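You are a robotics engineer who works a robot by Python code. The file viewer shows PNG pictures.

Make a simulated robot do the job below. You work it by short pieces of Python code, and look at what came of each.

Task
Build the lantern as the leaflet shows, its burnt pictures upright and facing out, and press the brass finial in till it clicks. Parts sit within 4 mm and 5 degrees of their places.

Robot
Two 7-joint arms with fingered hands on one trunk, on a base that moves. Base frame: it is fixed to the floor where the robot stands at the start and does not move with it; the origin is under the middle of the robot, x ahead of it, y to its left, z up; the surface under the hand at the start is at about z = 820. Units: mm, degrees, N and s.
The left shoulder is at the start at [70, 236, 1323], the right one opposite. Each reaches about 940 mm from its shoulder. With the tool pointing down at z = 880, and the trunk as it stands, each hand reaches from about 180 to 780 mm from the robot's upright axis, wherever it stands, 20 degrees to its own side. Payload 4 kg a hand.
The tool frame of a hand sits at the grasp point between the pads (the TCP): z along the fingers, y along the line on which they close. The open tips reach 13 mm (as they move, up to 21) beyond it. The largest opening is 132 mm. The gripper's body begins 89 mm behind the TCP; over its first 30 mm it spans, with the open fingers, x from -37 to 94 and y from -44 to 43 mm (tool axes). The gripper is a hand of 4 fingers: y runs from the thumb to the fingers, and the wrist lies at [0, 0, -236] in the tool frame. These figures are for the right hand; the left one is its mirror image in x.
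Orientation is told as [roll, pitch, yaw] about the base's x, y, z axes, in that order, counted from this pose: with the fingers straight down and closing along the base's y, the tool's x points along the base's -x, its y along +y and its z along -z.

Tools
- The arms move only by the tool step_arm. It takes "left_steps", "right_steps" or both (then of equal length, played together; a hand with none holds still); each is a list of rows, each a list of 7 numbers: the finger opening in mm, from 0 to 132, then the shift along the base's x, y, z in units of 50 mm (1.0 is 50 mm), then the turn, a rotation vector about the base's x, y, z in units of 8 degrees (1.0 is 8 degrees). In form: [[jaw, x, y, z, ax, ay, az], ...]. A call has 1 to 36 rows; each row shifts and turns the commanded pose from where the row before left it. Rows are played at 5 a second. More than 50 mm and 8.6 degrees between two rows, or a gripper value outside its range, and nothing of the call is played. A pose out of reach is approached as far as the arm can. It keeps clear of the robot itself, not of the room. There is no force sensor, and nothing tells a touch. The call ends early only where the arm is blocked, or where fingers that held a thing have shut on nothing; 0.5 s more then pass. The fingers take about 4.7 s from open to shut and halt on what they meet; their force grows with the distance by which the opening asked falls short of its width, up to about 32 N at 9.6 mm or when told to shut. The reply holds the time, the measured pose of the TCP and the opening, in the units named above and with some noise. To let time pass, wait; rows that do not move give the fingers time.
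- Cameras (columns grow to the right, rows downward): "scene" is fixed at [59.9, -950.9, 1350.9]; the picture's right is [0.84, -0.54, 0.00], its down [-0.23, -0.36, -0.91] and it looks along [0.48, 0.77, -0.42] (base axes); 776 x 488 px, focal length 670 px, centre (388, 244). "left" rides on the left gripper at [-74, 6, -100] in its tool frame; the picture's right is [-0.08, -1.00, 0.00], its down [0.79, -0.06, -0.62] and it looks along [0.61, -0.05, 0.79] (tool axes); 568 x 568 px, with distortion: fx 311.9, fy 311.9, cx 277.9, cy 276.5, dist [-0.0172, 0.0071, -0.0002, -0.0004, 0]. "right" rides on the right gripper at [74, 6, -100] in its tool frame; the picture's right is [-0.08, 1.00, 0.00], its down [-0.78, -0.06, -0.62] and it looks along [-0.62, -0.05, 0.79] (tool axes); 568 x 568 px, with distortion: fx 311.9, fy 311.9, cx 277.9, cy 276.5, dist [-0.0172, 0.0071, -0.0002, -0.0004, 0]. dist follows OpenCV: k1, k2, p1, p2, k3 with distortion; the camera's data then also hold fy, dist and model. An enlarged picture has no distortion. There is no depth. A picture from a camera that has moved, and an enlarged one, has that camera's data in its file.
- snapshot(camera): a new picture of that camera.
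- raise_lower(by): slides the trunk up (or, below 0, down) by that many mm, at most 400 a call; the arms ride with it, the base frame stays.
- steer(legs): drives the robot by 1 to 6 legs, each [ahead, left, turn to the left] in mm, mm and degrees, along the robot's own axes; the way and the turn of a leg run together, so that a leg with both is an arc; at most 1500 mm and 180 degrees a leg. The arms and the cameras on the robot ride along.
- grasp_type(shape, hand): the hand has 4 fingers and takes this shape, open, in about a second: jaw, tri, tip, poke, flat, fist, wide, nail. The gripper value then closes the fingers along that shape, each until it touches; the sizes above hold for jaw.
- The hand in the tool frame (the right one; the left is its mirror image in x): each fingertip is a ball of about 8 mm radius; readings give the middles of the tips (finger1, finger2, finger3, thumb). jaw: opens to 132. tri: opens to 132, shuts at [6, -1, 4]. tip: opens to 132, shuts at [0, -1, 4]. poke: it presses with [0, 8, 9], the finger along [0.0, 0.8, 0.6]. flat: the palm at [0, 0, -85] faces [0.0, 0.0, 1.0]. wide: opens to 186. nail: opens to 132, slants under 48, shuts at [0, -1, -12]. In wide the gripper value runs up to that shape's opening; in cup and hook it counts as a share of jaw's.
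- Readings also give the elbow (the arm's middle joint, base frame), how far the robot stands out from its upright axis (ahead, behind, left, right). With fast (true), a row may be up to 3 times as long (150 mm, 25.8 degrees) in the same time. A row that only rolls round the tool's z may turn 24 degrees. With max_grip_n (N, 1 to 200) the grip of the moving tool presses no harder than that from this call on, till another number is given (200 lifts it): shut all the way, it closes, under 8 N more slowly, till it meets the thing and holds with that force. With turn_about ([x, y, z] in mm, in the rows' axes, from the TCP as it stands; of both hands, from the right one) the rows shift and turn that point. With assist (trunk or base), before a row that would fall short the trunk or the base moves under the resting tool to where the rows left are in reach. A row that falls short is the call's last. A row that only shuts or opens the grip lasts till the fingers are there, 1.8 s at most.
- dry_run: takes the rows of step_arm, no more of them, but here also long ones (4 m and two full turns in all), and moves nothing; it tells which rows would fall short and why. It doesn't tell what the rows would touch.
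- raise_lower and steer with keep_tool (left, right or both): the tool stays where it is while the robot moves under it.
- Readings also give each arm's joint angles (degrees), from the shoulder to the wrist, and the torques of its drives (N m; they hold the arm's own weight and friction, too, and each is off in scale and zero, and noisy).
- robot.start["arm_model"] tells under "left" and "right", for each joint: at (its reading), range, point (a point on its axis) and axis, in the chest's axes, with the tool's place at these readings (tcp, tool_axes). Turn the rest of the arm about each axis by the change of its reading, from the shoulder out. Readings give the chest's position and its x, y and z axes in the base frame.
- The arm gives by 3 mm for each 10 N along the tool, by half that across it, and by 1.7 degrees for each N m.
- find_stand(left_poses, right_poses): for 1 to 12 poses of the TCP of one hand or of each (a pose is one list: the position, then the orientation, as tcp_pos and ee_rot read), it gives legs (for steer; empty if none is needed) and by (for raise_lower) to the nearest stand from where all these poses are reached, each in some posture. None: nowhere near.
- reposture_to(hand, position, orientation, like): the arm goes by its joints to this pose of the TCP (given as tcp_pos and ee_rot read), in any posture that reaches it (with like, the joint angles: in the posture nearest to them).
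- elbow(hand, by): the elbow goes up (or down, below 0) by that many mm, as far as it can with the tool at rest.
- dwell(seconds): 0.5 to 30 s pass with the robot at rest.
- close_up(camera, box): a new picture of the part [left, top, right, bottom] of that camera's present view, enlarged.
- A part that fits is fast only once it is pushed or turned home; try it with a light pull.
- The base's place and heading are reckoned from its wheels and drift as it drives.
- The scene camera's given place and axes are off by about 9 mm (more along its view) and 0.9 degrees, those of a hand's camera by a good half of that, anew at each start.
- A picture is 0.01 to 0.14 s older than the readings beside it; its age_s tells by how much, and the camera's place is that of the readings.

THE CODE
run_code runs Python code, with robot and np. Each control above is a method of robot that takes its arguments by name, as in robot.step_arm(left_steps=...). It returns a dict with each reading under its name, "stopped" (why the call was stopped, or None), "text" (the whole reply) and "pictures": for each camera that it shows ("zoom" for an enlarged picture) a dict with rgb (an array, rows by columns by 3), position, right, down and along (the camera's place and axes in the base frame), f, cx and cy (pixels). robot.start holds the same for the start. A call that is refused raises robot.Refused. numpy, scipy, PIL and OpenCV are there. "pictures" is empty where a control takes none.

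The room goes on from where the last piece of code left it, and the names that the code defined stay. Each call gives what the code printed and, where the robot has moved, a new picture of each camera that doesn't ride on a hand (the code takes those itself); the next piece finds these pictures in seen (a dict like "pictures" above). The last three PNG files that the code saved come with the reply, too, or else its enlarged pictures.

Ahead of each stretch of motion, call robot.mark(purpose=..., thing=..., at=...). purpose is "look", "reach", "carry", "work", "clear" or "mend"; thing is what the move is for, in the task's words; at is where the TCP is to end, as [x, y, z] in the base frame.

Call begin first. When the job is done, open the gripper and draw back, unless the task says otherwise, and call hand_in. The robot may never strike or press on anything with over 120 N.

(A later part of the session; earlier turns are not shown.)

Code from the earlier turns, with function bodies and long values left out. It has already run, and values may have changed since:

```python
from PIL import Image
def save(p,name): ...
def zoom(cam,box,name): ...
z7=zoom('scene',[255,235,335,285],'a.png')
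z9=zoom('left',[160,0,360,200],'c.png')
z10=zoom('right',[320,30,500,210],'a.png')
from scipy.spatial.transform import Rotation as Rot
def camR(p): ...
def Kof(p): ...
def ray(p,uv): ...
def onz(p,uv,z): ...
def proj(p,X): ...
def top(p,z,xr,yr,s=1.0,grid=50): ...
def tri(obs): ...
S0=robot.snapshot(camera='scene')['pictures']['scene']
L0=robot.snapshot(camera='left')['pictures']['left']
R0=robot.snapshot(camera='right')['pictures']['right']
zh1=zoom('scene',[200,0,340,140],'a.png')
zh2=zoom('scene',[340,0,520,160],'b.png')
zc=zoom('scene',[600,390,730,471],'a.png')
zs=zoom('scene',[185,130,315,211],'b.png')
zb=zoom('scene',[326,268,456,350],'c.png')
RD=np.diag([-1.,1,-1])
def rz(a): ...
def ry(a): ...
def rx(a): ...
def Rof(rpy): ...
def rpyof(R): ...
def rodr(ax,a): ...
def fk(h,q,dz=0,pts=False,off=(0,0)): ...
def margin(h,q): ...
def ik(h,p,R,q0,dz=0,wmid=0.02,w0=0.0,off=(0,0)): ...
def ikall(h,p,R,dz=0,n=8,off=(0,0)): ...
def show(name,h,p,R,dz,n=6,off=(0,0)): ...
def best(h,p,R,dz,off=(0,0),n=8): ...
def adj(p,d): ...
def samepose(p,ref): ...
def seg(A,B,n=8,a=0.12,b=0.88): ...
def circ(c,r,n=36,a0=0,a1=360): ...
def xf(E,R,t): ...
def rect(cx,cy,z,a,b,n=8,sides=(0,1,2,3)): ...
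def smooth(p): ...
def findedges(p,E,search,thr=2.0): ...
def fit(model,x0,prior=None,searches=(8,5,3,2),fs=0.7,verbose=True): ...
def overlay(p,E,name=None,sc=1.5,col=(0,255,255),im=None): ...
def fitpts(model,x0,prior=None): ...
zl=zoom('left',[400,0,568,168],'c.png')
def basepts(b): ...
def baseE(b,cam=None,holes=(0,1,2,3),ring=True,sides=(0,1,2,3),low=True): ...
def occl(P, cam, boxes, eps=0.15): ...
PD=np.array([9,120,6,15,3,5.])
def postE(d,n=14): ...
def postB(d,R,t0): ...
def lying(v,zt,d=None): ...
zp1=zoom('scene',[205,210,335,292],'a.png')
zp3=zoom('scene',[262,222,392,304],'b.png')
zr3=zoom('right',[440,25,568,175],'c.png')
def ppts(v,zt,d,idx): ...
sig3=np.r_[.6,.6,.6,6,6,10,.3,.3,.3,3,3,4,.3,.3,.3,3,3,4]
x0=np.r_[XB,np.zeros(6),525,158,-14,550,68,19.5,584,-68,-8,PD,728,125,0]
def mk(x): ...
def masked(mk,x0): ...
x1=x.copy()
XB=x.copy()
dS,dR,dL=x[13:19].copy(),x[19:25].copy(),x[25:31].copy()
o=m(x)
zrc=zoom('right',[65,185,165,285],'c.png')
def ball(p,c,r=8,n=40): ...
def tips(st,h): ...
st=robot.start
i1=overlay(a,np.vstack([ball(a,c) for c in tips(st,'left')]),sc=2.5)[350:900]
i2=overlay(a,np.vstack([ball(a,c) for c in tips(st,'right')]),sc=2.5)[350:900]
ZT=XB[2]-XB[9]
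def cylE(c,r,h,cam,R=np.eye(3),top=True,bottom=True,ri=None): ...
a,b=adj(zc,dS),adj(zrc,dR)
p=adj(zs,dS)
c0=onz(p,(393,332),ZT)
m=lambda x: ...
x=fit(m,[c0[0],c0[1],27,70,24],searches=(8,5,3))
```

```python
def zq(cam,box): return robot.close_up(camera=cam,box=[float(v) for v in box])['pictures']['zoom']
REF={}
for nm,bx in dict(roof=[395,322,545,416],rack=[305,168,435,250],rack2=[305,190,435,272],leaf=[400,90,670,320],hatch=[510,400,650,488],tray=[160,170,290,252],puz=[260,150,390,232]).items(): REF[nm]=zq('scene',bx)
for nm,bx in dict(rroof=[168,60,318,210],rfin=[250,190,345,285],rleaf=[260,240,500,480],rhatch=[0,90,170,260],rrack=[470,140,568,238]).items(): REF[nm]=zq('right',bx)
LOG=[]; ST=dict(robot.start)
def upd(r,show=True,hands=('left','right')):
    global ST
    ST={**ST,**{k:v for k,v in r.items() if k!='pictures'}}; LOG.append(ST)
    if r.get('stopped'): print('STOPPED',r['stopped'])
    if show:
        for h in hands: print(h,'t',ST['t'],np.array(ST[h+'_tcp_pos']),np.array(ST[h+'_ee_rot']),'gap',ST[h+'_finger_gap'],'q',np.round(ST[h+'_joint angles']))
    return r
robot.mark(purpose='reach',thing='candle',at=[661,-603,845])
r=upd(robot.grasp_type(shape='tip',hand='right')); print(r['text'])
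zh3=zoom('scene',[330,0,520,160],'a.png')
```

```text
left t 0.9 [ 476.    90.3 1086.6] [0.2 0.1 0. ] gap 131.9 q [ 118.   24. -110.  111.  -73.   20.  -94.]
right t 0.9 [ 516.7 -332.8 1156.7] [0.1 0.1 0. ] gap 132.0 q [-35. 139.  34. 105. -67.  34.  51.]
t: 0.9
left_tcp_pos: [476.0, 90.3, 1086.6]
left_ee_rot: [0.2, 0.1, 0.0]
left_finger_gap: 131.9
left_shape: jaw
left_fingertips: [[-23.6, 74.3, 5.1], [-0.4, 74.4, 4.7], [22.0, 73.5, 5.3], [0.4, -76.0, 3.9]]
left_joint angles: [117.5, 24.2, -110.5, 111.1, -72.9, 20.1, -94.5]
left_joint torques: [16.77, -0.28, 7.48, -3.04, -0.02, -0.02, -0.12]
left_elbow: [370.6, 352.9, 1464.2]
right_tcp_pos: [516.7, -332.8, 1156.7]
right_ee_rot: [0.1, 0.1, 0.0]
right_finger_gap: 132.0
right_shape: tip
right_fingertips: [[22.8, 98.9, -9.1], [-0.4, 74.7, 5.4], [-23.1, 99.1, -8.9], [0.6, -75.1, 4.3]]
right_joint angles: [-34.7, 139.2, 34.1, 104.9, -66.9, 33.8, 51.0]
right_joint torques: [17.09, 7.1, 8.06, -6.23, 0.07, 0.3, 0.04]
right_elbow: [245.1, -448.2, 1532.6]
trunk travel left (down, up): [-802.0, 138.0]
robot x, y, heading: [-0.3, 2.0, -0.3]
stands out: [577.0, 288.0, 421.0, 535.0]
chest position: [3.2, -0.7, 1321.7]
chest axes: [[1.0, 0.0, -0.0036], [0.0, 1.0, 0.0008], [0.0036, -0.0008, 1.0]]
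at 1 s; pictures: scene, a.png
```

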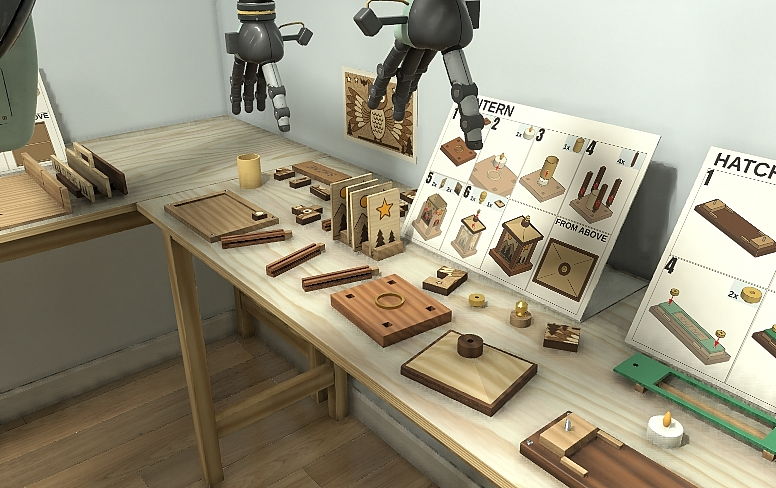

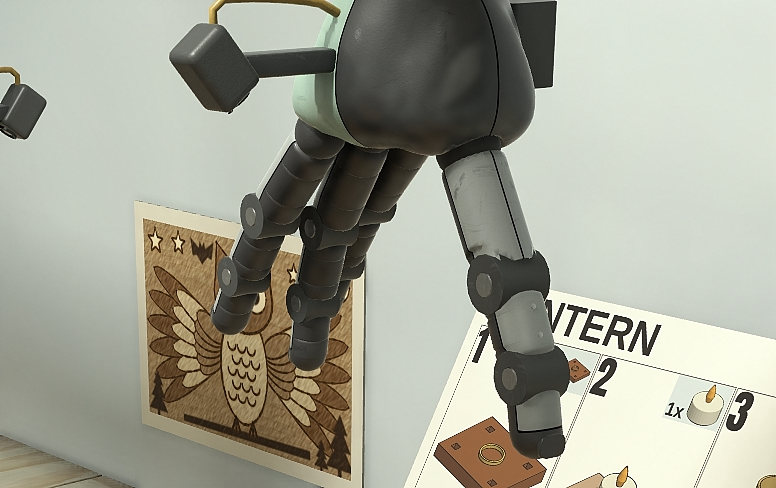

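```python
def ori(psi,t,y0=0,roll=0): return rz(psi)@rx(roll)@ry(-t)@rz(y0)@RD
for dz in [-50,-130]:
    show('candle','right',[658,-602,846],ori(-20,20),dz,12)
    show('ring','right',[541,-190,866],ori(0,20),dz,12)
    show('ring20','right',[541,-190,866],ori(20,20),dz,12)
    show('P2','right',[446,32,838],ori(19.7,38),dz,12)
    show('P3','right',[475,-50,838],ori(-8.6,38),dz,12)
    show('FL','right',[582,-143,952],ori(2.3-90,-52),dz,12)
    show('FR','right',[580,-240,952],ori(2.3+180,-52),dz,12)
    show('sleeve','left',[578,487,885],ori(20,35),dz,12)
    show('sleeveA','left',[578,487,885],ori(20,35,180),dz,12)
    show('ring','left',[540,-184,905],ori(-55,35),dz,12)
    show('ringA','left',[540,-184,905],ori(-55,35,180),dz,12)
    show('P4','left',[620,155,840],ori(7,15),dz,12)
    show('P1','left',[420,186,840],ori(-13.8,25),dz,12)
    show('P1A','left',[420,186,840],ori(-13.8,50,180),dz,12)
    show('NR','left',[507,-235,950],ori(92.3,-70),dz,12)
```

```text
candle right -50 
     [ 73.  53. -86.  44. -57.  -4.  10.] m 27 elbow [ 292. -495. 1208.]
     [ 43.  38.   6.  43. -58. -61. -39.] m 26 elbow [ 277. -452. 1095.]
     [ 62.  51. -55.  40. -63. -20.  -5.] m 21 elbow [ 287. -489. 1174.]
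ring right -50 
     [  89.   41. -110.  111.  -63.  -26.   66.] m 21 elbow [ 348. -443. 1258.]
ring20 right -50 
     [ 73.  49. -88. 110. -67. -26.  34.] m 17 elbow [ 310. -476. 1199.]
     [   7.   -8.    2.  114.   -1. -102. -112.] m 13 elbow [ 141. -191.  934.]
P2 right -50 
     [ 25.  26. -68. 120. -14. -80. -21.] m 24 elbow [ 215. -360.  981.]
P3 right -50 
     [  94.   -3. -131.  114.  -75.  -43.  132.] m 9 elbow [ 414. -191. 1277.]
FL right -50 
     [  90.   49. -112.   85.  -32.   43.  139.] m 33 elbow [ 318. -478. 1262.]
     [ 75.  49. -85.  81. -54.  36. 126.] m 30 elbow [ 312. -477. 1210.]
FR right -50 
     [ -2.   5.   7. 127. -33. -70. 120.] m 17 elbow [  90. -270.  926.]
     [  77.   65. -101.  127.  -27.  -55. -153.] m 17 elbow [ 238. -537. 1228.]
     [ -62.  136.   27.  127.  -13.  -52. -130.] m 4 elbow [ 311. -467. 1368.]
sleeve left -50 
     [ 15.   7.  39. 102. -56. -82. 127.] m 28 elbow [182. 295. 948.]
     [  66.   77.  -85.  104.  -45.  -33. -145.] m 27 elbow [ 171.  566. 1230.]
     [ 16.  -1.  29. 105.  23. -83.  56.] m 22 elbow [188. 242. 944.]
sleeveA left -50 
     [ 28.  71. -38. 103. -53. -38.  27.] m 31 elbow [ 152.  559. 1171.]
     [ 15.   7.  38. 102. -57. -81. -52.] m 27 elbow [182. 297. 948.]
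     [  14.   -1.   33.  106.   -1.  -84. -104.] m 22 elbow [179. 249. 941.]
ring left -50 
     [  92.    3. -112.   91.  -38.  -17. -151.] m 21 elbow [ 417.  224. 1272.]
     [ 20. -20. -22.  89. -52. -81. 114.] m 3 elbow [207. 108. 978.]
ringA left -50 
     [ 75.   7. -90.  89. -52. -28.  13.] m 30 elbow [ 405.  247. 1180.]
     [ 48.   1. -54.  86. -69. -50. -11.] m 15 elbow [ 338.  216. 1051.]
     [ 24. -17. -23.  87. -62. -78. -53.] m 6 elbow [228. 121. 983.]
P4 left -50 
     [  89.   26. -112.   85.  -61.  -13. -114.] m 23 elbow [ 394.  360. 1253.]
     [ 24.   3. -23.  89.  32. -99.  87.] m 16 elbow [238. 242. 967.]
P1 left -50 
     [  71.   55. -101.  132.  -59.  -47. -130.] m 12 elbow [ 277.  504. 1193.]
     [-14.  11. -21. 133.  45. -91.  56.] m 11 elbow [ 15. 294. 932.]
     [-19.  -8.  -0. 134.  -6. -90.  78.] m 10 elbow [-16. 188. 937.]
P1A left -50 
     [  6.  62. -70. 134.  36. -49. -52.] m 10 elbow [  98.  530. 1087.]
     [-30.  38. -21. 135.   9. -46. -66.] m 9 elbow [ -46.  439. 1013.]
     [166. 124. 134. 134.  26. -47. -57.] m 4 elbow [  39.  510. 1058.]
NR left -50 
     [ 52.  16. -72.  86. -32.   5. -42.] m 39 elbow [ 345.  300. 1069.]
     [  76.   15. -109.   88.    0.   10.  -18.] m 38 elbow [ 398.  300. 1178.]
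candle right -130 
     [ 97.  13. 118.  55.  57.   6. 126.] m 27 elbow [ 399. -343. 1219.]
     [ 44.  25.  33.  59. -44. -89. -67.] m 26 elbow [ 300. -398.  988.]
     [  45.   20.   23.   62.   36.  -90. -136.] m 25 elbow [ 318. -364.  984.]
ring right -130 
     [ 106.   41. -116.  117.  -65.  -15.   73.] m 19 elbow [ 344. -440. 1255.]
     [-62. 146.  47. 118. -53. -11.  78.] m 1 elbow [ 345. -411. 1312.]
     [  16.    9.  -16.  120.   18. -114.  -90.] m 1 elbow [ 193. -280.  869.]
ring20 right -130 
     [ 100.   48. -109.  116.  -63.  -13.   46.] m 21 elbow [ 321. -473. 1227.]
     [-60. 142.  43. 118. -44.  -7.  53.] m 5 elbow [ 327. -434. 1315.]
P2 right -130 
     [ 102.    3. -120.  126.  -66.  -44.  102.] m 18 elbow [ 413. -223. 1248.]
     [ 15.  16. -52. 128. -12. -92. -41.] m 16 elbow [ 172. -309.  867.]
P3 right -130 
     [  23.   22.  -55.  126.  -13. -105.  -13.] m 10 elbow [ 213. -340.  893.]
FL right -130 
     [ 85.  52. -87.  86. -56.  39. 133.] m 28 elbow [ 308. -488. 1172.]
     [-66. 134.  42.  91. -10.  48. 159.] m 0 elbow [ 311. -472. 1275.]
FR right -130 
     [  81.   64.  -86.  132.  -59.  -50. -131.] m 12 elbow [ 247. -534. 1167.]
     [  9.   6. -11. 132.  46. -88.  55.] m 12 elbow [ 155. -268.  856.]
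     [ -51.  132.   34.  133.  -33.  -45. -119.] m 11 elbow [ 274. -483. 1326.]
sleeve left -130 
     [ -40.  120.   12.  111.  -34.  -19. -123.] m 26 elbow [ 207.  533. 1311.]
     [  81.   79.  -88.  108.  -59.  -29. -138.] m 25 elbow [ 165.  571. 1178.]
     [ 19.   3.  31. 112.  -1. -96.  78.] m 19 elbow [208. 271. 874.]
sleeveA left -130 
     [-41. 118.  15. 110. -37. -19.  55.] m 25 elbow [ 202.  539. 1301.]
     [ 74.  79. -79. 108. -60. -30.  41.] m 24 elbow [ 164.  571. 1170.]
     [  19.    4.   29.  112.    4.  -96. -104.] m 19 elbow [206. 275. 874.]
ring left -130 
     [ 101.    4. -108.   96.  -44.  -12. -145.] m 27 elbow [ 413.  231. 1248.]
     [  33.  -23.  -45.   88.   84. -101.    6.] m 0 elbow [256.  80. 943.]
ringA left -130 
     [ 91.   6. -96.  94. -54. -18.  28.] m 29 elbow [ 417.  244. 1195.]
     [  32.  -23.  -45.   89.   82. -100. -172.] m 0 elbow [253.  80. 940.]
P4 left -130 
     [ 102.   26. -117.   91.  -63.   -4. -108.] m 21 elbow [ 390.  362. 1244.]
     [  29.    5.  -23.   96.   24. -110.   95.] m 5 elbow [264. 254. 904.]
P1 left -130 
     [  98.   52. -115.  141.  -66.  -35. -111.] m 3 elbow [ 305.  491. 1210.]
     [ -62.  140.   39.  141.  -45.  -33. -108.] m 3 elbow [ 326.  444. 1303.]
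     [  -5.   21.  -24.  141.   38. -107.   73.] m 3 elbow [ 70. 350. 863.]
P1A left -130 none
NR left -130 
     [ 60.  18. -73.  94. -34.   2. -30.] m 41 elbow [ 369.  312. 1032.]
     [ 42.   6. -43.  90. -59. -10. -47.] m 25 elbow [318. 251. 949.]
at 1 s; pictures: none, as the robot has not moved
```

```python
def cur(h): return np.array(ST[h+'_tcp_pos'],float),Rof(ST[h+'_ee_rot'])
def curq(h): return np.array(ST[h+'_joint angles'],float)
CMD={h:[*cur(h),132.] for h in ('left','right')}
def longrows(h,wps,start=None):
    p,R,g=start or CMD[h]; rows=[]
    for P,Rr,G in wps:
        rows.append([float(G),*((np.array(P)-p)/50).tolist(),*(np.degrees(Rot.from_matrix(Rr@R.T).as_rotvec())/8).tolist()]); p,R=np.array(P,float),Rr
    return rows
def dry(h,wps):
    r=robot.dry_run(**{h+'_steps':longrows(h,wps)}); print(r['text'].split('\n')[0]); return r
def simj(h,q1,dz=0,n=11,off=(0,0)):
    q0=curq(h)
    for s in np.linspace(0,1,n):
        p,R,P=fk(h,q0+(q1-q0)*s,dz,True,off); print(np.round(p),np.round(rpyof(R)),'elb',np.round(P[3]))
Rc=ori(-15,22); pc=np.array([661.5,-603.5,835])-Rc[:,2]*11
pre=pc-Rc[:,2]*70
q,e=ik('right',pre,Rc,np.array([73,53,-86,44,-57,-4,10.]),0,w0=0.01); print(pre,q,e); simj('right',q)
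qc=q
for nm,P,Rr in [('c',pc,Rc),('mid',[600,-400,950],ori(0,22)),('ring',[541,-190,866],ori(15,22)),('up',[500,-100,960],ori(15,30)),('P2',[446,32,838],ori(19.7,38)),('P3',[475,-50,838],ori(-8.6,38)),('FL',[582,-143,952],ori(2.3-90,-52))]:
    q,e=ik('right',np.array(P,float),Rr,q,0,w0=0.01); print(nm,np.round(q),round(e,1),round(margin('right',q)))
for y0 in (0,179):
    dry('left',[([500,300,1040],ori(10,18,y0/2),90),([540,475,960],ori(20,35,y0),90),([578,487,885],ori(20,35,y0),90),([520,400,1000],ori(10,35,y0),90),([470,100,1000],ori(-25,35,y0),90),([540,-184,980],ori(-55,35,y0),90),([540,-184,905],ori(-55,35,y0),90)])
```

```text
[ 632.19 -595.65  910.1 ] [ 71.6   62.78 -83.79  60.29 -55.35  -6.41  10.17] 0.004609983208280725
[ 511. -331. 1158.] [-0. -0.  0.] elb [ 246. -449. 1533.]
[ 527. -435. 1186.] [  1.  -9. -10.] elb [ 193. -487. 1529.]
[ 519. -530. 1194.] [  4. -15. -20.] elb [ 145. -520. 1508.]
[ 499. -609. 1177.] [  8. -19. -28.] elb [ 107. -547. 1473.]
[ 479. -663. 1136.] [ 11. -20. -35.] elb [  85. -567. 1429.]
[ 470. -690. 1079.] [ 14. -19. -39.] elb [  79. -579. 1381.]
[ 476. -692. 1017.] [ 15. -19. -39.] elb [  90. -583. 1336.]
[ 498. -675.  961.] [ 15. -18. -37.] elb [ 116. -580. 1297.]
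[ 534. -647.  921.] [ 12. -18. -32.] elb [ 154. -569. 1271.]
[ 580. -618.  903.] [  8. -20. -24.] elb [ 200. -552. 1260.]
[ 632. -596.  910.] [  0. -22. -15.] elb [ 247. -530. 1266.]
c [ 66.  51. -81.  40. -50.  -2.   1.] 0.0 34
mid [ 80.  65. -90.  96. -61. -16.  27.] 0.0 23
ring [ 70.  48. -94. 107. -57. -32.  34.] 0.0 27
up [  92.   36. -109.  125.  -64.  -37.   68.] 0.0 19
P2 [  57.   23. -101.  112.  -40.  -69.   36.] 0.0 32
P3 [ 33.  27. -74. 111. -33. -88.  25.] 0.0 27
FL [ 66.  46. -78.  74. -58.  33. 118.] 0.0 26
every row is in reach
every row is in reach
at 1 s; pictures: scene
```

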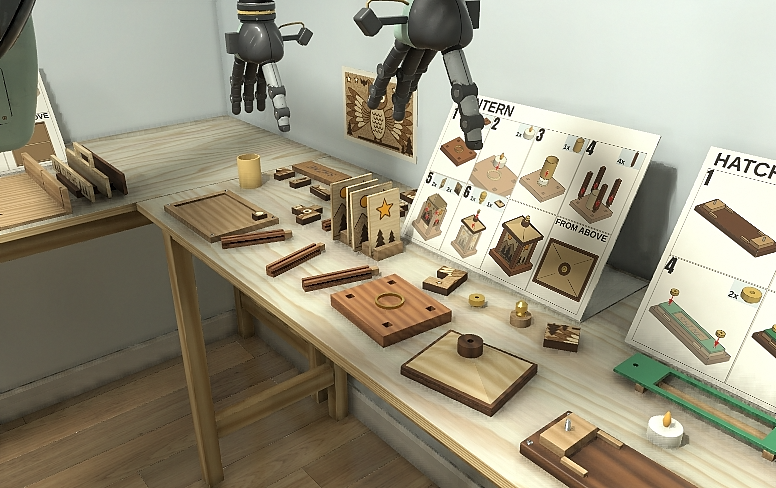

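```python
def repost(h,P,R,like=None):
    kw=dict(hand=h,position=[float(v) for v in P],orientation=[float(v) for v in rpyof(R)])
    if like is not None: kw['like']=[float(v) for v in like]
    r=upd(robot.reposture_to(**kw),hands=(h,)); CMD[h][0],CMD[h][1]=(np.array(P,float),R) if not r.get('stopped') else cur(h); return r
pre=pc-Rc[:,2]*100
q,e=ik('right',pre,Rc,qc,0,w0=0.01); print(pre,rpyof(Rc),q)
r=repost('right',pre,Rc,q)
def snap(cam,name=None):
    p=robot.snapshot(camera=cam)['pictures'][cam]
    if name: save(p,name)
    return p
R1=snap('right','a.png'); print(r['text'])
```

```text
[ 621.34 -592.74  937.92] [  0. -22. -15.] [ 75.49  66.33 -85.63  66.43 -58.07  -7.07  13.06]
right t 6.3 [ 622.  -592.9  937.8] [  0.2 -21.7 -15.3] gap 131.9 q [ 74.  67. -82.  68. -59.  -8.  13.]
t: 6.3
left_tcp_pos: [475.9, 90.0, 1086.6]
left_ee_rot: [0.2, 0.1, 0.0]
left_finger_gap: 131.9
left_shape: jaw
left_fingertips: [[-23.6, 74.3, 5.1], [-0.4, 74.4, 4.7], [22.0, 73.5, 5.3], [0.4, -76.0, 3.9]]
left_joint angles: [117.6, 24.3, -110.5, 111.2, -72.9, 20.1, -94.5]
left_joint torques: [16.98, 0.6, 7.82, -2.84, -0.08, 0.01, -0.1]
left_elbow: [370.6, 352.9, 1464.2]
right_tcp_pos: [622.0, -592.9, 937.8]
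right_ee_rot: [0.2, -21.7, -15.3]
right_finger_gap: 131.9
right_shape: tip
right_fingertips: [[23.5, 102.4, -12.3], [-0.4, 74.7, 5.4], [-22.9, 102.4, -12.0], [0.6, -75.1, 4.3]]
right_joint angles: [73.6, 67.4, -82.5, 68.2, -59.1, -8.2, 13.2]
right_joint torques: [17.3, 5.52, 9.86, -1.67, 0.8, 0.22, 0.12]
right_elbow: [226.1, -542.5, 1281.7]
trunk travel left (down, up): [-802.0, 138.0]
robot x, y, heading: [-0.3, 2.0, -0.3]
stands out: [675.0, 288.0, 421.0, 680.0]
chest position: [4.8, -1.3, 1321.9]
chest axes: [[1.0, 0.0, -0.0036], [0.0, 1.0, 0.0015], [0.0036, -0.0015, 1.0]]
at 6 s; pictures: scene, a.png
```

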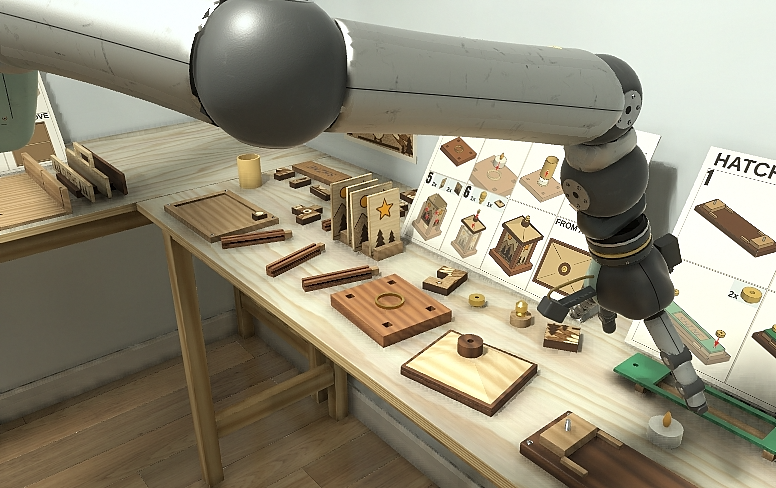

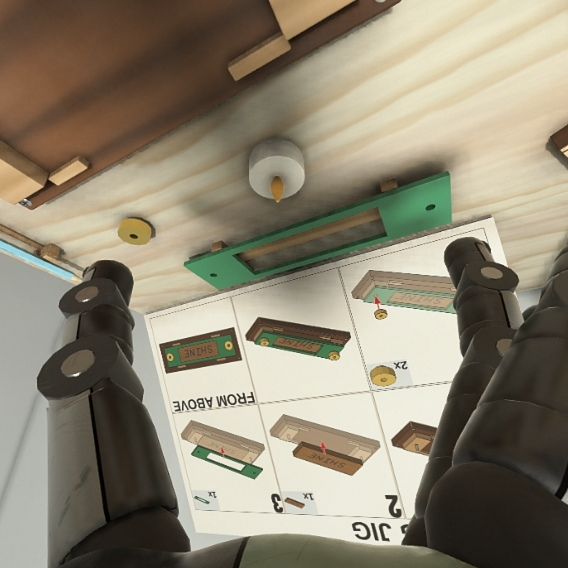

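```python
def zat(cam,full,X,half,name=None,d=None):
    u,v=proj(adj(full,d) if d is not None else full,X)[0]; H,W=full['rgb'].shape[:2]; hw=half; hh=half*H/W
    u=np.clip(u,hw,W-hw); v=np.clip(v,hh,H-hh); p=zq(cam,[u-hw,v-hh,u+hw,v+hh])
    if name: save(p,name)
    return p
zc1=zat('right',R1,[661.5,-603.5,835],60); p=adj(zc1,dR)
m=lambda x:[(p,cylE(x[:3],19,16.4,p))]
c0=onz(adj(R1,dR),(275.5,177),ZT+16.4); print(c0)
x=fit(m,[c0[0],c0[1],ZT],searches=(16,10,6,3)); print(x); overlay(*m(x)[0],'a.png')
zt1=zat('scene',S0,cur('right')[0],90); a=adj(zt1,dS); overlay(a,np.vstack([ball(a,c) for c in tips(ST,'right')]),'b.png'); ST1=ST
```

```text
[ 660.05 -608.01  838.11]
  n 88 ok 87 med px 0.19 inl 0.94
  sd [0.09 0.03 0.12]
[ 662.52 -607.98  820.88]
at 6 s; pictures: a.png, b.png
```

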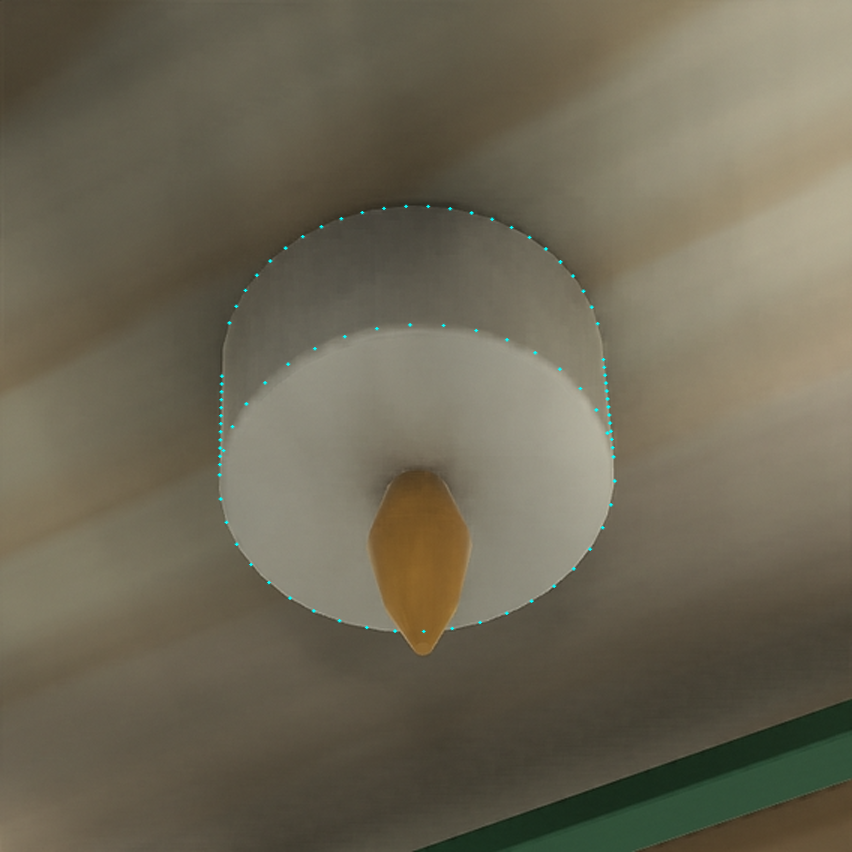

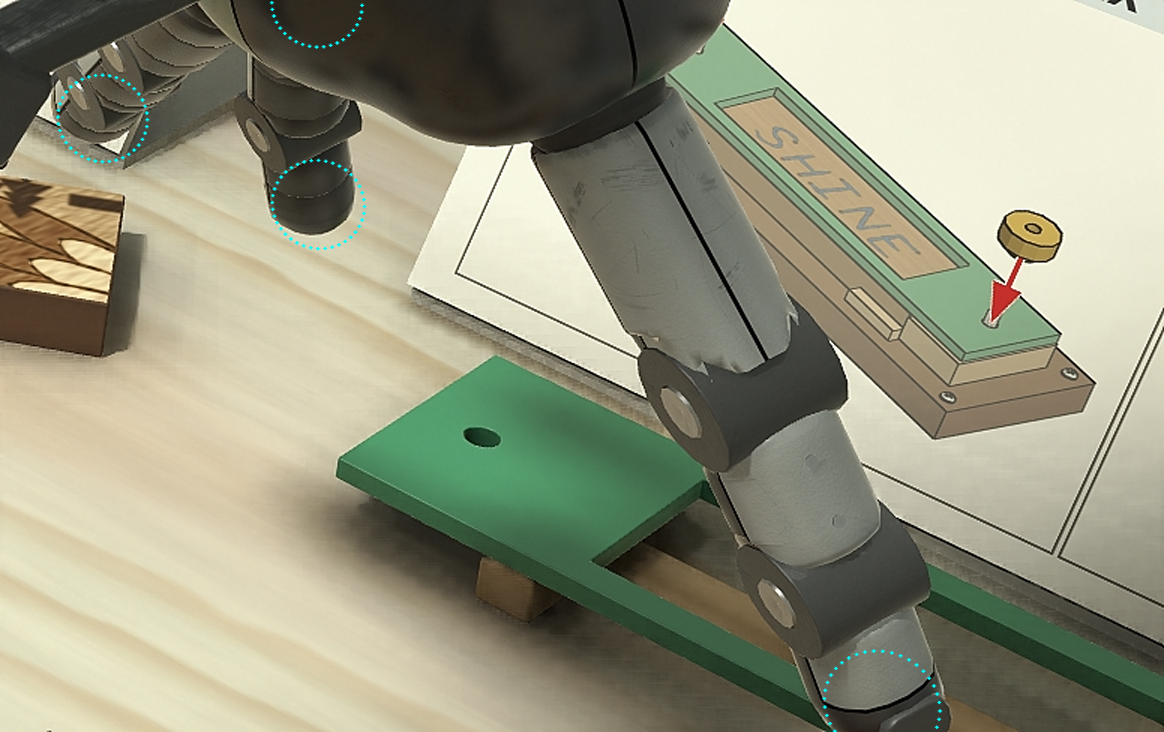

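```python
from scipy.spatial.transform import Slerp
from scipy.ndimage import gaussian_filter1d
def plan(h,wps,v=32,w=6.5,n=None,rnd=0.06,start=None):
    # smooth path through waypoints -> list of (p,R,g)
    p0,R0_,g0=start or CMD[h]; P=[np.array(p0,float)]+[np.array(a[0],float) for a in wps]; Rs=[R0_]+[a[1] for a in wps]; G=[g0]+[a[2] for a in wps]
    d=[max(np.linalg.norm(P[i+1]-P[i])/v,np.degrees(Rot.from_matrix(Rs[i+1]@Rs[i].T).magnitude())/w,1e-3) for i in range(len(wps))]
    s=np.r_[0,np.cumsum(d)]; T=s[-1]; u=np.linspace(0,T,401)
    Q=Slerp(s,Rot.from_matrix(Rs))(u).as_quat()
    for i in range(1,len(Q)):
        if Q[i]@Q[i-1]<0: Q[i]*=-1
    A=np.c_[np.stack([np.interp(u,s,np.array(P)[:,k]) for k in range(3)],1),Q]
    if len(wps)>1 and rnd>0:
        Ax=np.vstack([2*A[0]-A[:0:-1],A,2*A[-1]-A[-2::-1]]); A=gaussian_filter1d(Ax,min(rnd*400,0.6/T*400),axis=0)[400:801]
    n=n or max(1,int(np.ceil(T+min(2,T*0.5)-1e-6)))
    k=np.arange(n); vel=np.minimum(1,np.minimum(k+1,n-k)/3.); c=np.cumsum(vel)/vel.sum()*T
    out=[]
    for t in c:
        a=np.array([np.interp(t,u,A[:,j]) for j in range(7)]); i=min(np.searchsorted(s,t-1e-9),len(G)-1)
        out.append((a[:3],Rot.from_quat(a[3:]).as_matrix(),G[max(i,1)]))
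    out[-1]=(P[-1],Rs[-1],G[-1]); return out
def play(left=None,right=None,show=True,**kw):
    pl={h:p for h,p in (('left',left),('right',right)) if p}; n=max(len(p) for p in pl.values())
    pl={h:p+[p[-1]]*(n-len(p)) for h,p in pl.items()}
    for i in range(0,n,36):
        r=robot.step_arm(**{h+'_steps':longrows(h,p[i:i+36]) for h,p in pl.items()},**kw); upd(r,show and (i+36>=n or bool(r.get('stopped'))),tuple(pl))
        for h,p in pl.items():
            CMD[h]=list(p[i:i+36][-1])
            if r.get('stopped'): CMD[h][0],CMD[h][1]=cur(h)
        if r.get('stopped'): print(r['text']); break
    for h in pl:
        if show: print('   err',cur(h)[0]-CMD[h][0],np.degrees(Rot.from_matrix(cur(h)[1]@CMD[h][1].T).as_rotvec()),'tips',ST[h+'_fingertips'])
    return r
Rs_=ori(20,35); ps=np.array([585.6,487.2,876])-Rs_[:,2]*12
robot.mark(purpose='reach',thing='candle (right hand) and sleeve (left hand)',at=[658,-606,847])
upd(robot.grasp_type(shape='tip',hand='left'),False)
pc=np.array([662.3,-607.3,836])-Rc@np.array([0,-0.5,12])
l=plan('left',[([505,380,1030],ori(15,27),78),(ps-Rs_[:,2]*75,Rs_,78)]); print(len(l))
rr=plan('right',[(pc,Rc,56)],n=len(l))
r=play(left=l,right=rr)
print(r['pictures'].keys())
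R2=snap('right','a.png'); L2=snap('left','b.png')
```

```text
16
left t 11.5 [539.2 470.1 949.2] [ -0.2 -35.1  20.2] gap 77.9 q [ 102.   80. -126.  115.  -42.  -34. -137.]
right t 11.5 [ 659.4 -603.9  845.9] [  0.2 -21.7 -15.3] gap 56.3 q [ 67.  53. -86.  42. -49.  -0.   4.]
   err [ 0.49 -0.03  1.93] [-0.12 -0.15  0.09] tips [[-23.4, 103.4, -13.1], [0.2, 47.4, 5.4], [22.8, 103.1, -13.2], [0.2, -47.6, 4.0]]
   err [ 1.31  1.75 -1.23] [ 0.26  0.24 -0.23] tips [[23.5, 102.4, -12.3], [-1.2, 36.1, 5.2], [-22.9, 102.4, -12.0], [1.1, -39.2, 3.4]]
dict_keys([])
at 12 s; pictures: scene, a.png, b.png
```

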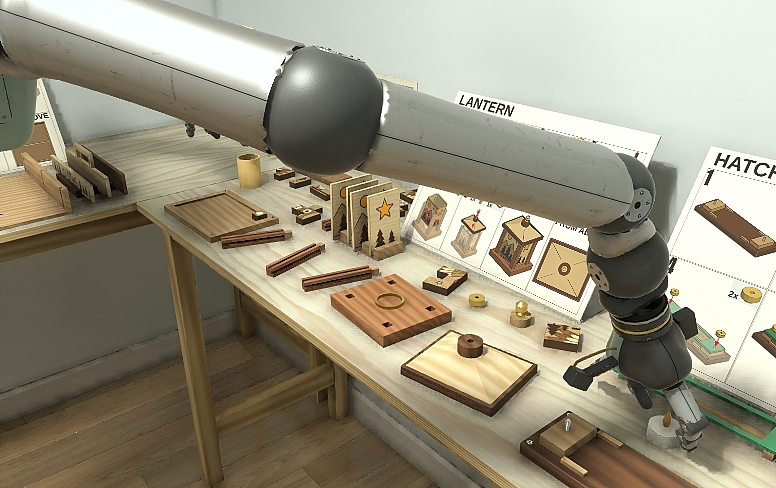

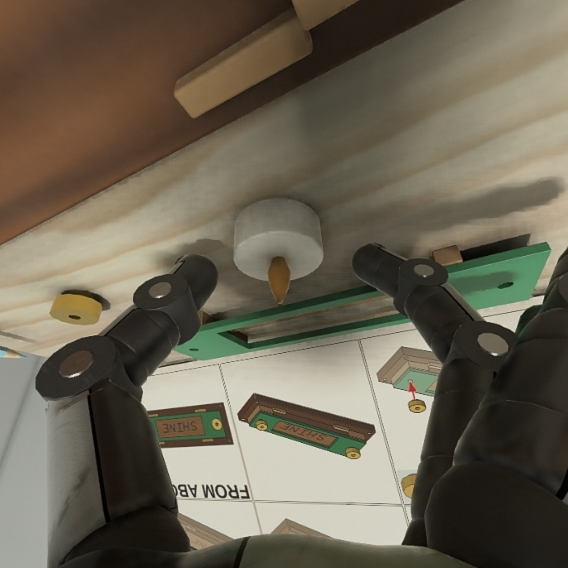

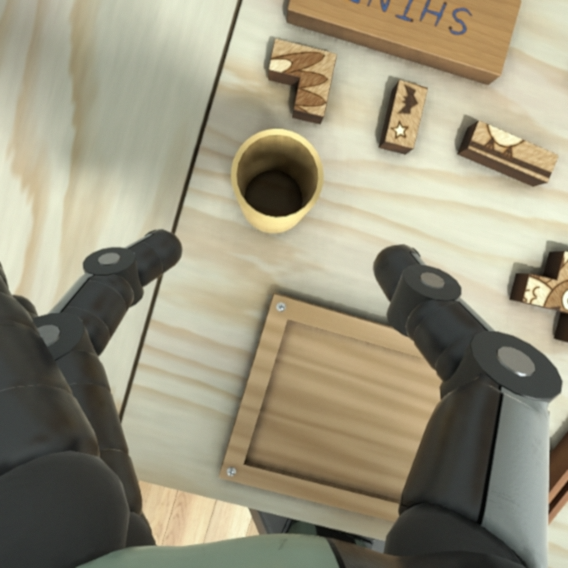

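```python
def rel(st,h,p):
    R=Rof(st[h+'_ee_rot']); return R.T@(p['position']-st[h+'_tcp_pos']),np.degrees(Rot.from_matrix(R.T@camR(p)).as_rotvec())
R2b=snap('right'); L2b=snap('left')
for st,h,p in [(robot.start,'right',R0),(ST1,'right',R1),(ST1,'right',zc1),(ST,'right',R2),(ST,'right',R2b),(robot.start,'left',L0),(ST,'left',L2),(ST,'left',L2b)]: print(h,*rel(st,h,p),p['position'])
zc2=zoom('right',[160,130,410,380],'a.png'); p=adj(zc2,dR)
m=lambda x:[(p,cylE(x[:3],19,16.4,p))]
c0=onz(adj(R2b,dR),(278,254),ZT+16.4); print(c0)
x=fit(m,[c0[0],c0[1],ZT],searches=(12,8,5,3)); print(x); overlay(p,np.vstack([m(x)[0][1]]+[ball(p,c) for c in tips(ST,'right')]),'a.png',sc=2)
zs2=zoom('left',[130,80,440,390],'b.png'); p=adj(zs2,dL)
c0=onz(adj(L2b,dL),(277,175),ZT+70); print(c0)
m=lambda x:[(p,np.vstack([circ(x[:3]+[0,0,70],26.25,50),circ(x[:3]+[0,0,70],23.1,50)]))]
x=fit(m,[c0[0],c0[1],ZT],searches=(4,3)); print(x); overlay(p,np.vstack([m(x)[0][1],circ(x,23.1),circ(x,26.25)]+[ball(p,c) for c in tips(ST,'left')]),'b.png',sc=2)
zt2=zoom('scene',[600,375,730,457],'c.png'); a=adj(zt2,dS); overlay(a,np.vstack([ball(a,c) for c in tips(ST,'right')]),'c.png'); ST2=ST
```

```text
right [  73.58    7.9  -100.47] [-28.88 -31.31  90.65] [ 443.6 -325.1 1257.4]
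right [ 73.87   4.86 -99.77] [-29.21 -31.3   90.55] [ 521.4 -560.7 1003.2]
right [ 73.87   4.86 -99.77] [-29.21 -31.3   90.55] [ 521.4 -560.7 1003.2]
right [  73.82    4.71 -101.47] [-29.04 -31.23  90.53] [ 558.2 -571.7  912.9]
right [  73.82    4.71 -101.47] [-29.04 -31.23  90.53] [ 558.2 -571.7  912.9]
left [ -74.02    4.48 -101.32] [-28.89  31.26 -90.59] [ 550.2   94.7 1188.1]
left [ -72.15    5.74 -100.26] [-28.92  31.21 -90.49] [ 538.4  476.3 1072.7]
left [ -72.15    5.74 -100.26] [-28.92  31.21 -90.49] [ 538.4  476.3 1072.7]
[ 657.61 -606.17  838.11]
  n 88 ok 85 med px 0.21 inl 0.89
  sd [0.1  0.04 0.09]
[ 661.29 -607.36  821.58]
[586.23 490.05 891.71]
  n 100 ok 97 med px 0.14 inl 0.98
  sd [0.06 0.04 0.17]
[585.92 489.69 821.55]
at 12 s; pictures: a.png, b.png, c.png
```

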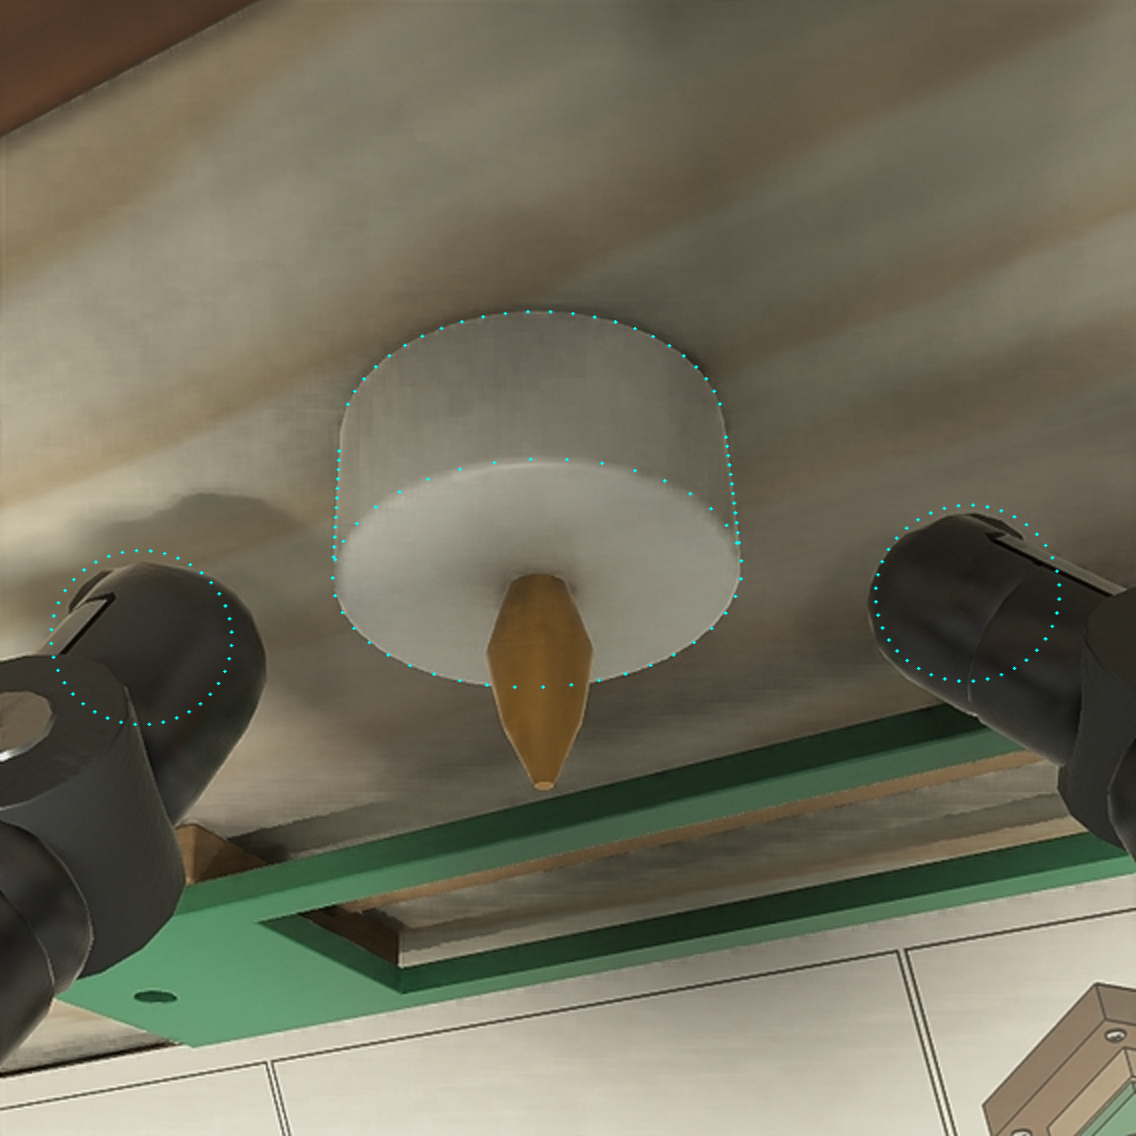

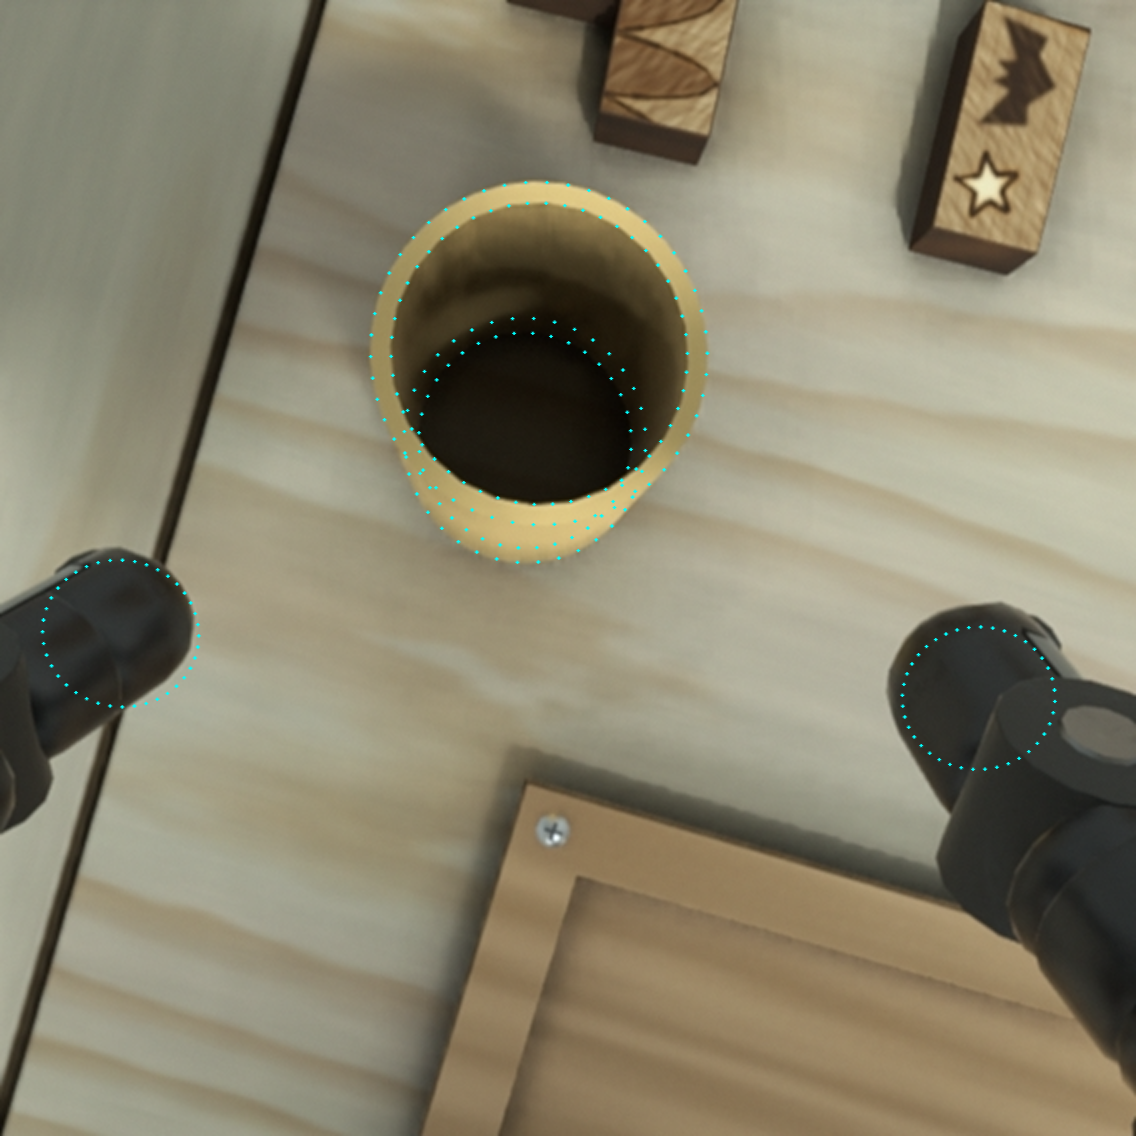

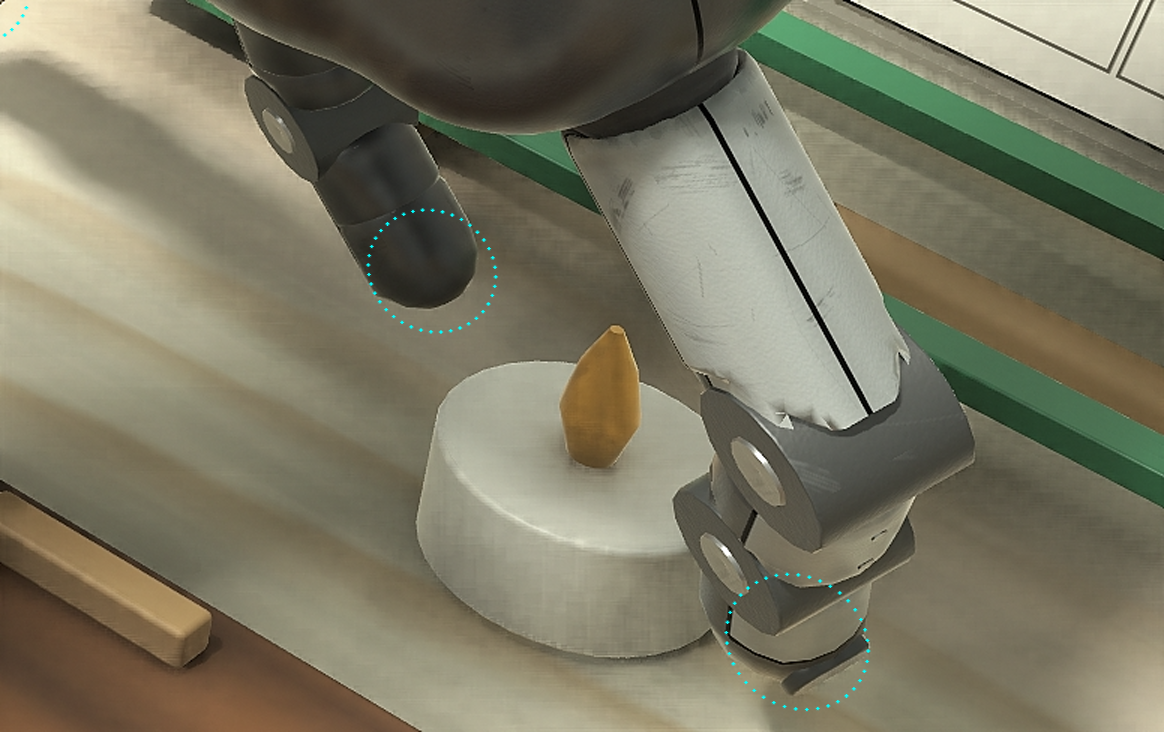

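```python
def shifted(p,d): q=dict(p); q['position']=p['position']+np.array(d); return q
cS=np.array([661.78,-603.21,ZT]); p=shifted(adj(zc2,dR),cS-[661.29,-607.36,821.58]); a=adj(zt2,dS)
F,e=tri([(p,(475,299)),(a,(280.3,167.7))]); print(F,e)
R=cur('right')[1]
d=ray(p,(84,330))[0]; t=((F-p['position'])@R[:,0])/(d@R[:,0]); T=p['position']+t*d; print(T,R.T@(T-F),'mid',(F+T)/2-cS)
print('finger2 from cam, tool axes',R.T@(F-p['position']))
print('by readings',tips(ST,'right')[[1,3]].mean(0)-[661.29,-607.36,821.58])
MR={'right':(np.array([74,6,-100.3]),Rot.from_rotvec(np.radians([-29.04,-31.28,90.58])).as_matrix()),'left':(np.array([-74,6,-100.3]),Rot.from_rotvec(np.radians([-29.0,31.26,-90.56])).as_matrix())}
print('mount R',MR['right'][0]+MR['right'][1]@dR[3:],'mount L',MR['left'][0]+MR['left'][1]@dL[3:])
```

```text
[ 673.14 -566.97  841.87] [0.3235442954303629, 0.32354429543040397]
[ 653.51 -637.14  842.93] [ -0.   -72.86  -1.4 ] mid [ 1.54  1.16 20.69]
finger2 from cam, tool axes [-77.88  31.19 105.56]
by readings [-0.71  1.55 20.34]
mount R [ 75.77   5.2  -98.87] mount L [-74.11   7.26 -97.91]
at 12 s; pictures: none, as the robot has not moved
```

```python
DM={'right':dR.copy(),'left':dL.copy()}
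def tcp_from_cam(h,p):
    R=camR(p)@MR[h][1].T; return p['position']-R@MR[h][0],R
def fused(h,p,usecmd=True):
    L=[cur(h),tcp_from_cam(h,p)]+([(CMD[h][0],CMD[h][1])] if usecmd else [])
    return np.mean([a[0] for a in L],0),Rot.from_matrix([a[1] for a in L]).mean().as_matrix()
def attool(h,p,P,R,d=None):
    q=dict(p); q['position']=P+R@MR[h][0]; q['right'],q['down'],q['along']=(R@MR[h][1]).T; return adj(q,DM[h] if d is None else d)
def hv(h,p,usecmd=True): return attool(h,p,*fused(h,p,usecmd))
p=hv('left',zs2); x=fit(m,[586,489.7,ZT],searches=(6,4,3),verbose=False); print(x)
p0=adj(zs2,dL); print(p['position']-p0['position'])
cs=np.array([585.92,489.69,821.55])+p['position']-p0['position']
ps=cs+[0,0,55]-Rs_@np.array([0,0,4.5])
pc=CMD['right'][0]+[-0.9,-1.3,-8.0]
l=plan('left',[(ps,Rs_,70)],v=18); print(len(l))
rr=plan('right',[(pc,Rc,46)],n=4)+[(pc,Rc,0)]*4
r=play(left=l,right=rr,max_grip_n=12)
zc3=zoom('right',[160,130,410,380],'a.png'); zs3=zoom('left',[130,110,440,420],'b.png'); zt3=zoom('scene',[600,375,730,457],'c.png')
```

```text
[586.43 490.21 821.52]
[0.82 0.43 0.09]
7
left t 13.6 [585.7 488.8 881.5] [ -0.2 -35.1  20.2] gap 70.3 q [  92.   70. -127.   99.  -28.  -29. -141.]
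right t 13.6 [ 657.3 -605.5  838.7] [  0.2 -21.7 -15.3] gap 32.2 q [ 66.  52. -86.  41. -48.   0.   4.]
   err [ 1.39 -0.44  1.18] [-0.12 -0.15  0.09] tips [[-23.0, 100.7, -11.0], [0.1, 43.4, 5.5], [23.6, 100.6, -10.6], [-0.3, -44.6, 3.9]]
   err [ 0.11  1.45 -0.43] [ 0.26  0.24 -0.23] tips [[23.1, 93.5, -5.2], [-0.5, 22.3, 4.6], [-23.1, 94.6, -5.4], [0.7, -25.3, 2.8]]
at 14 s; pictures: scene, a.png, b.png, c.png
```

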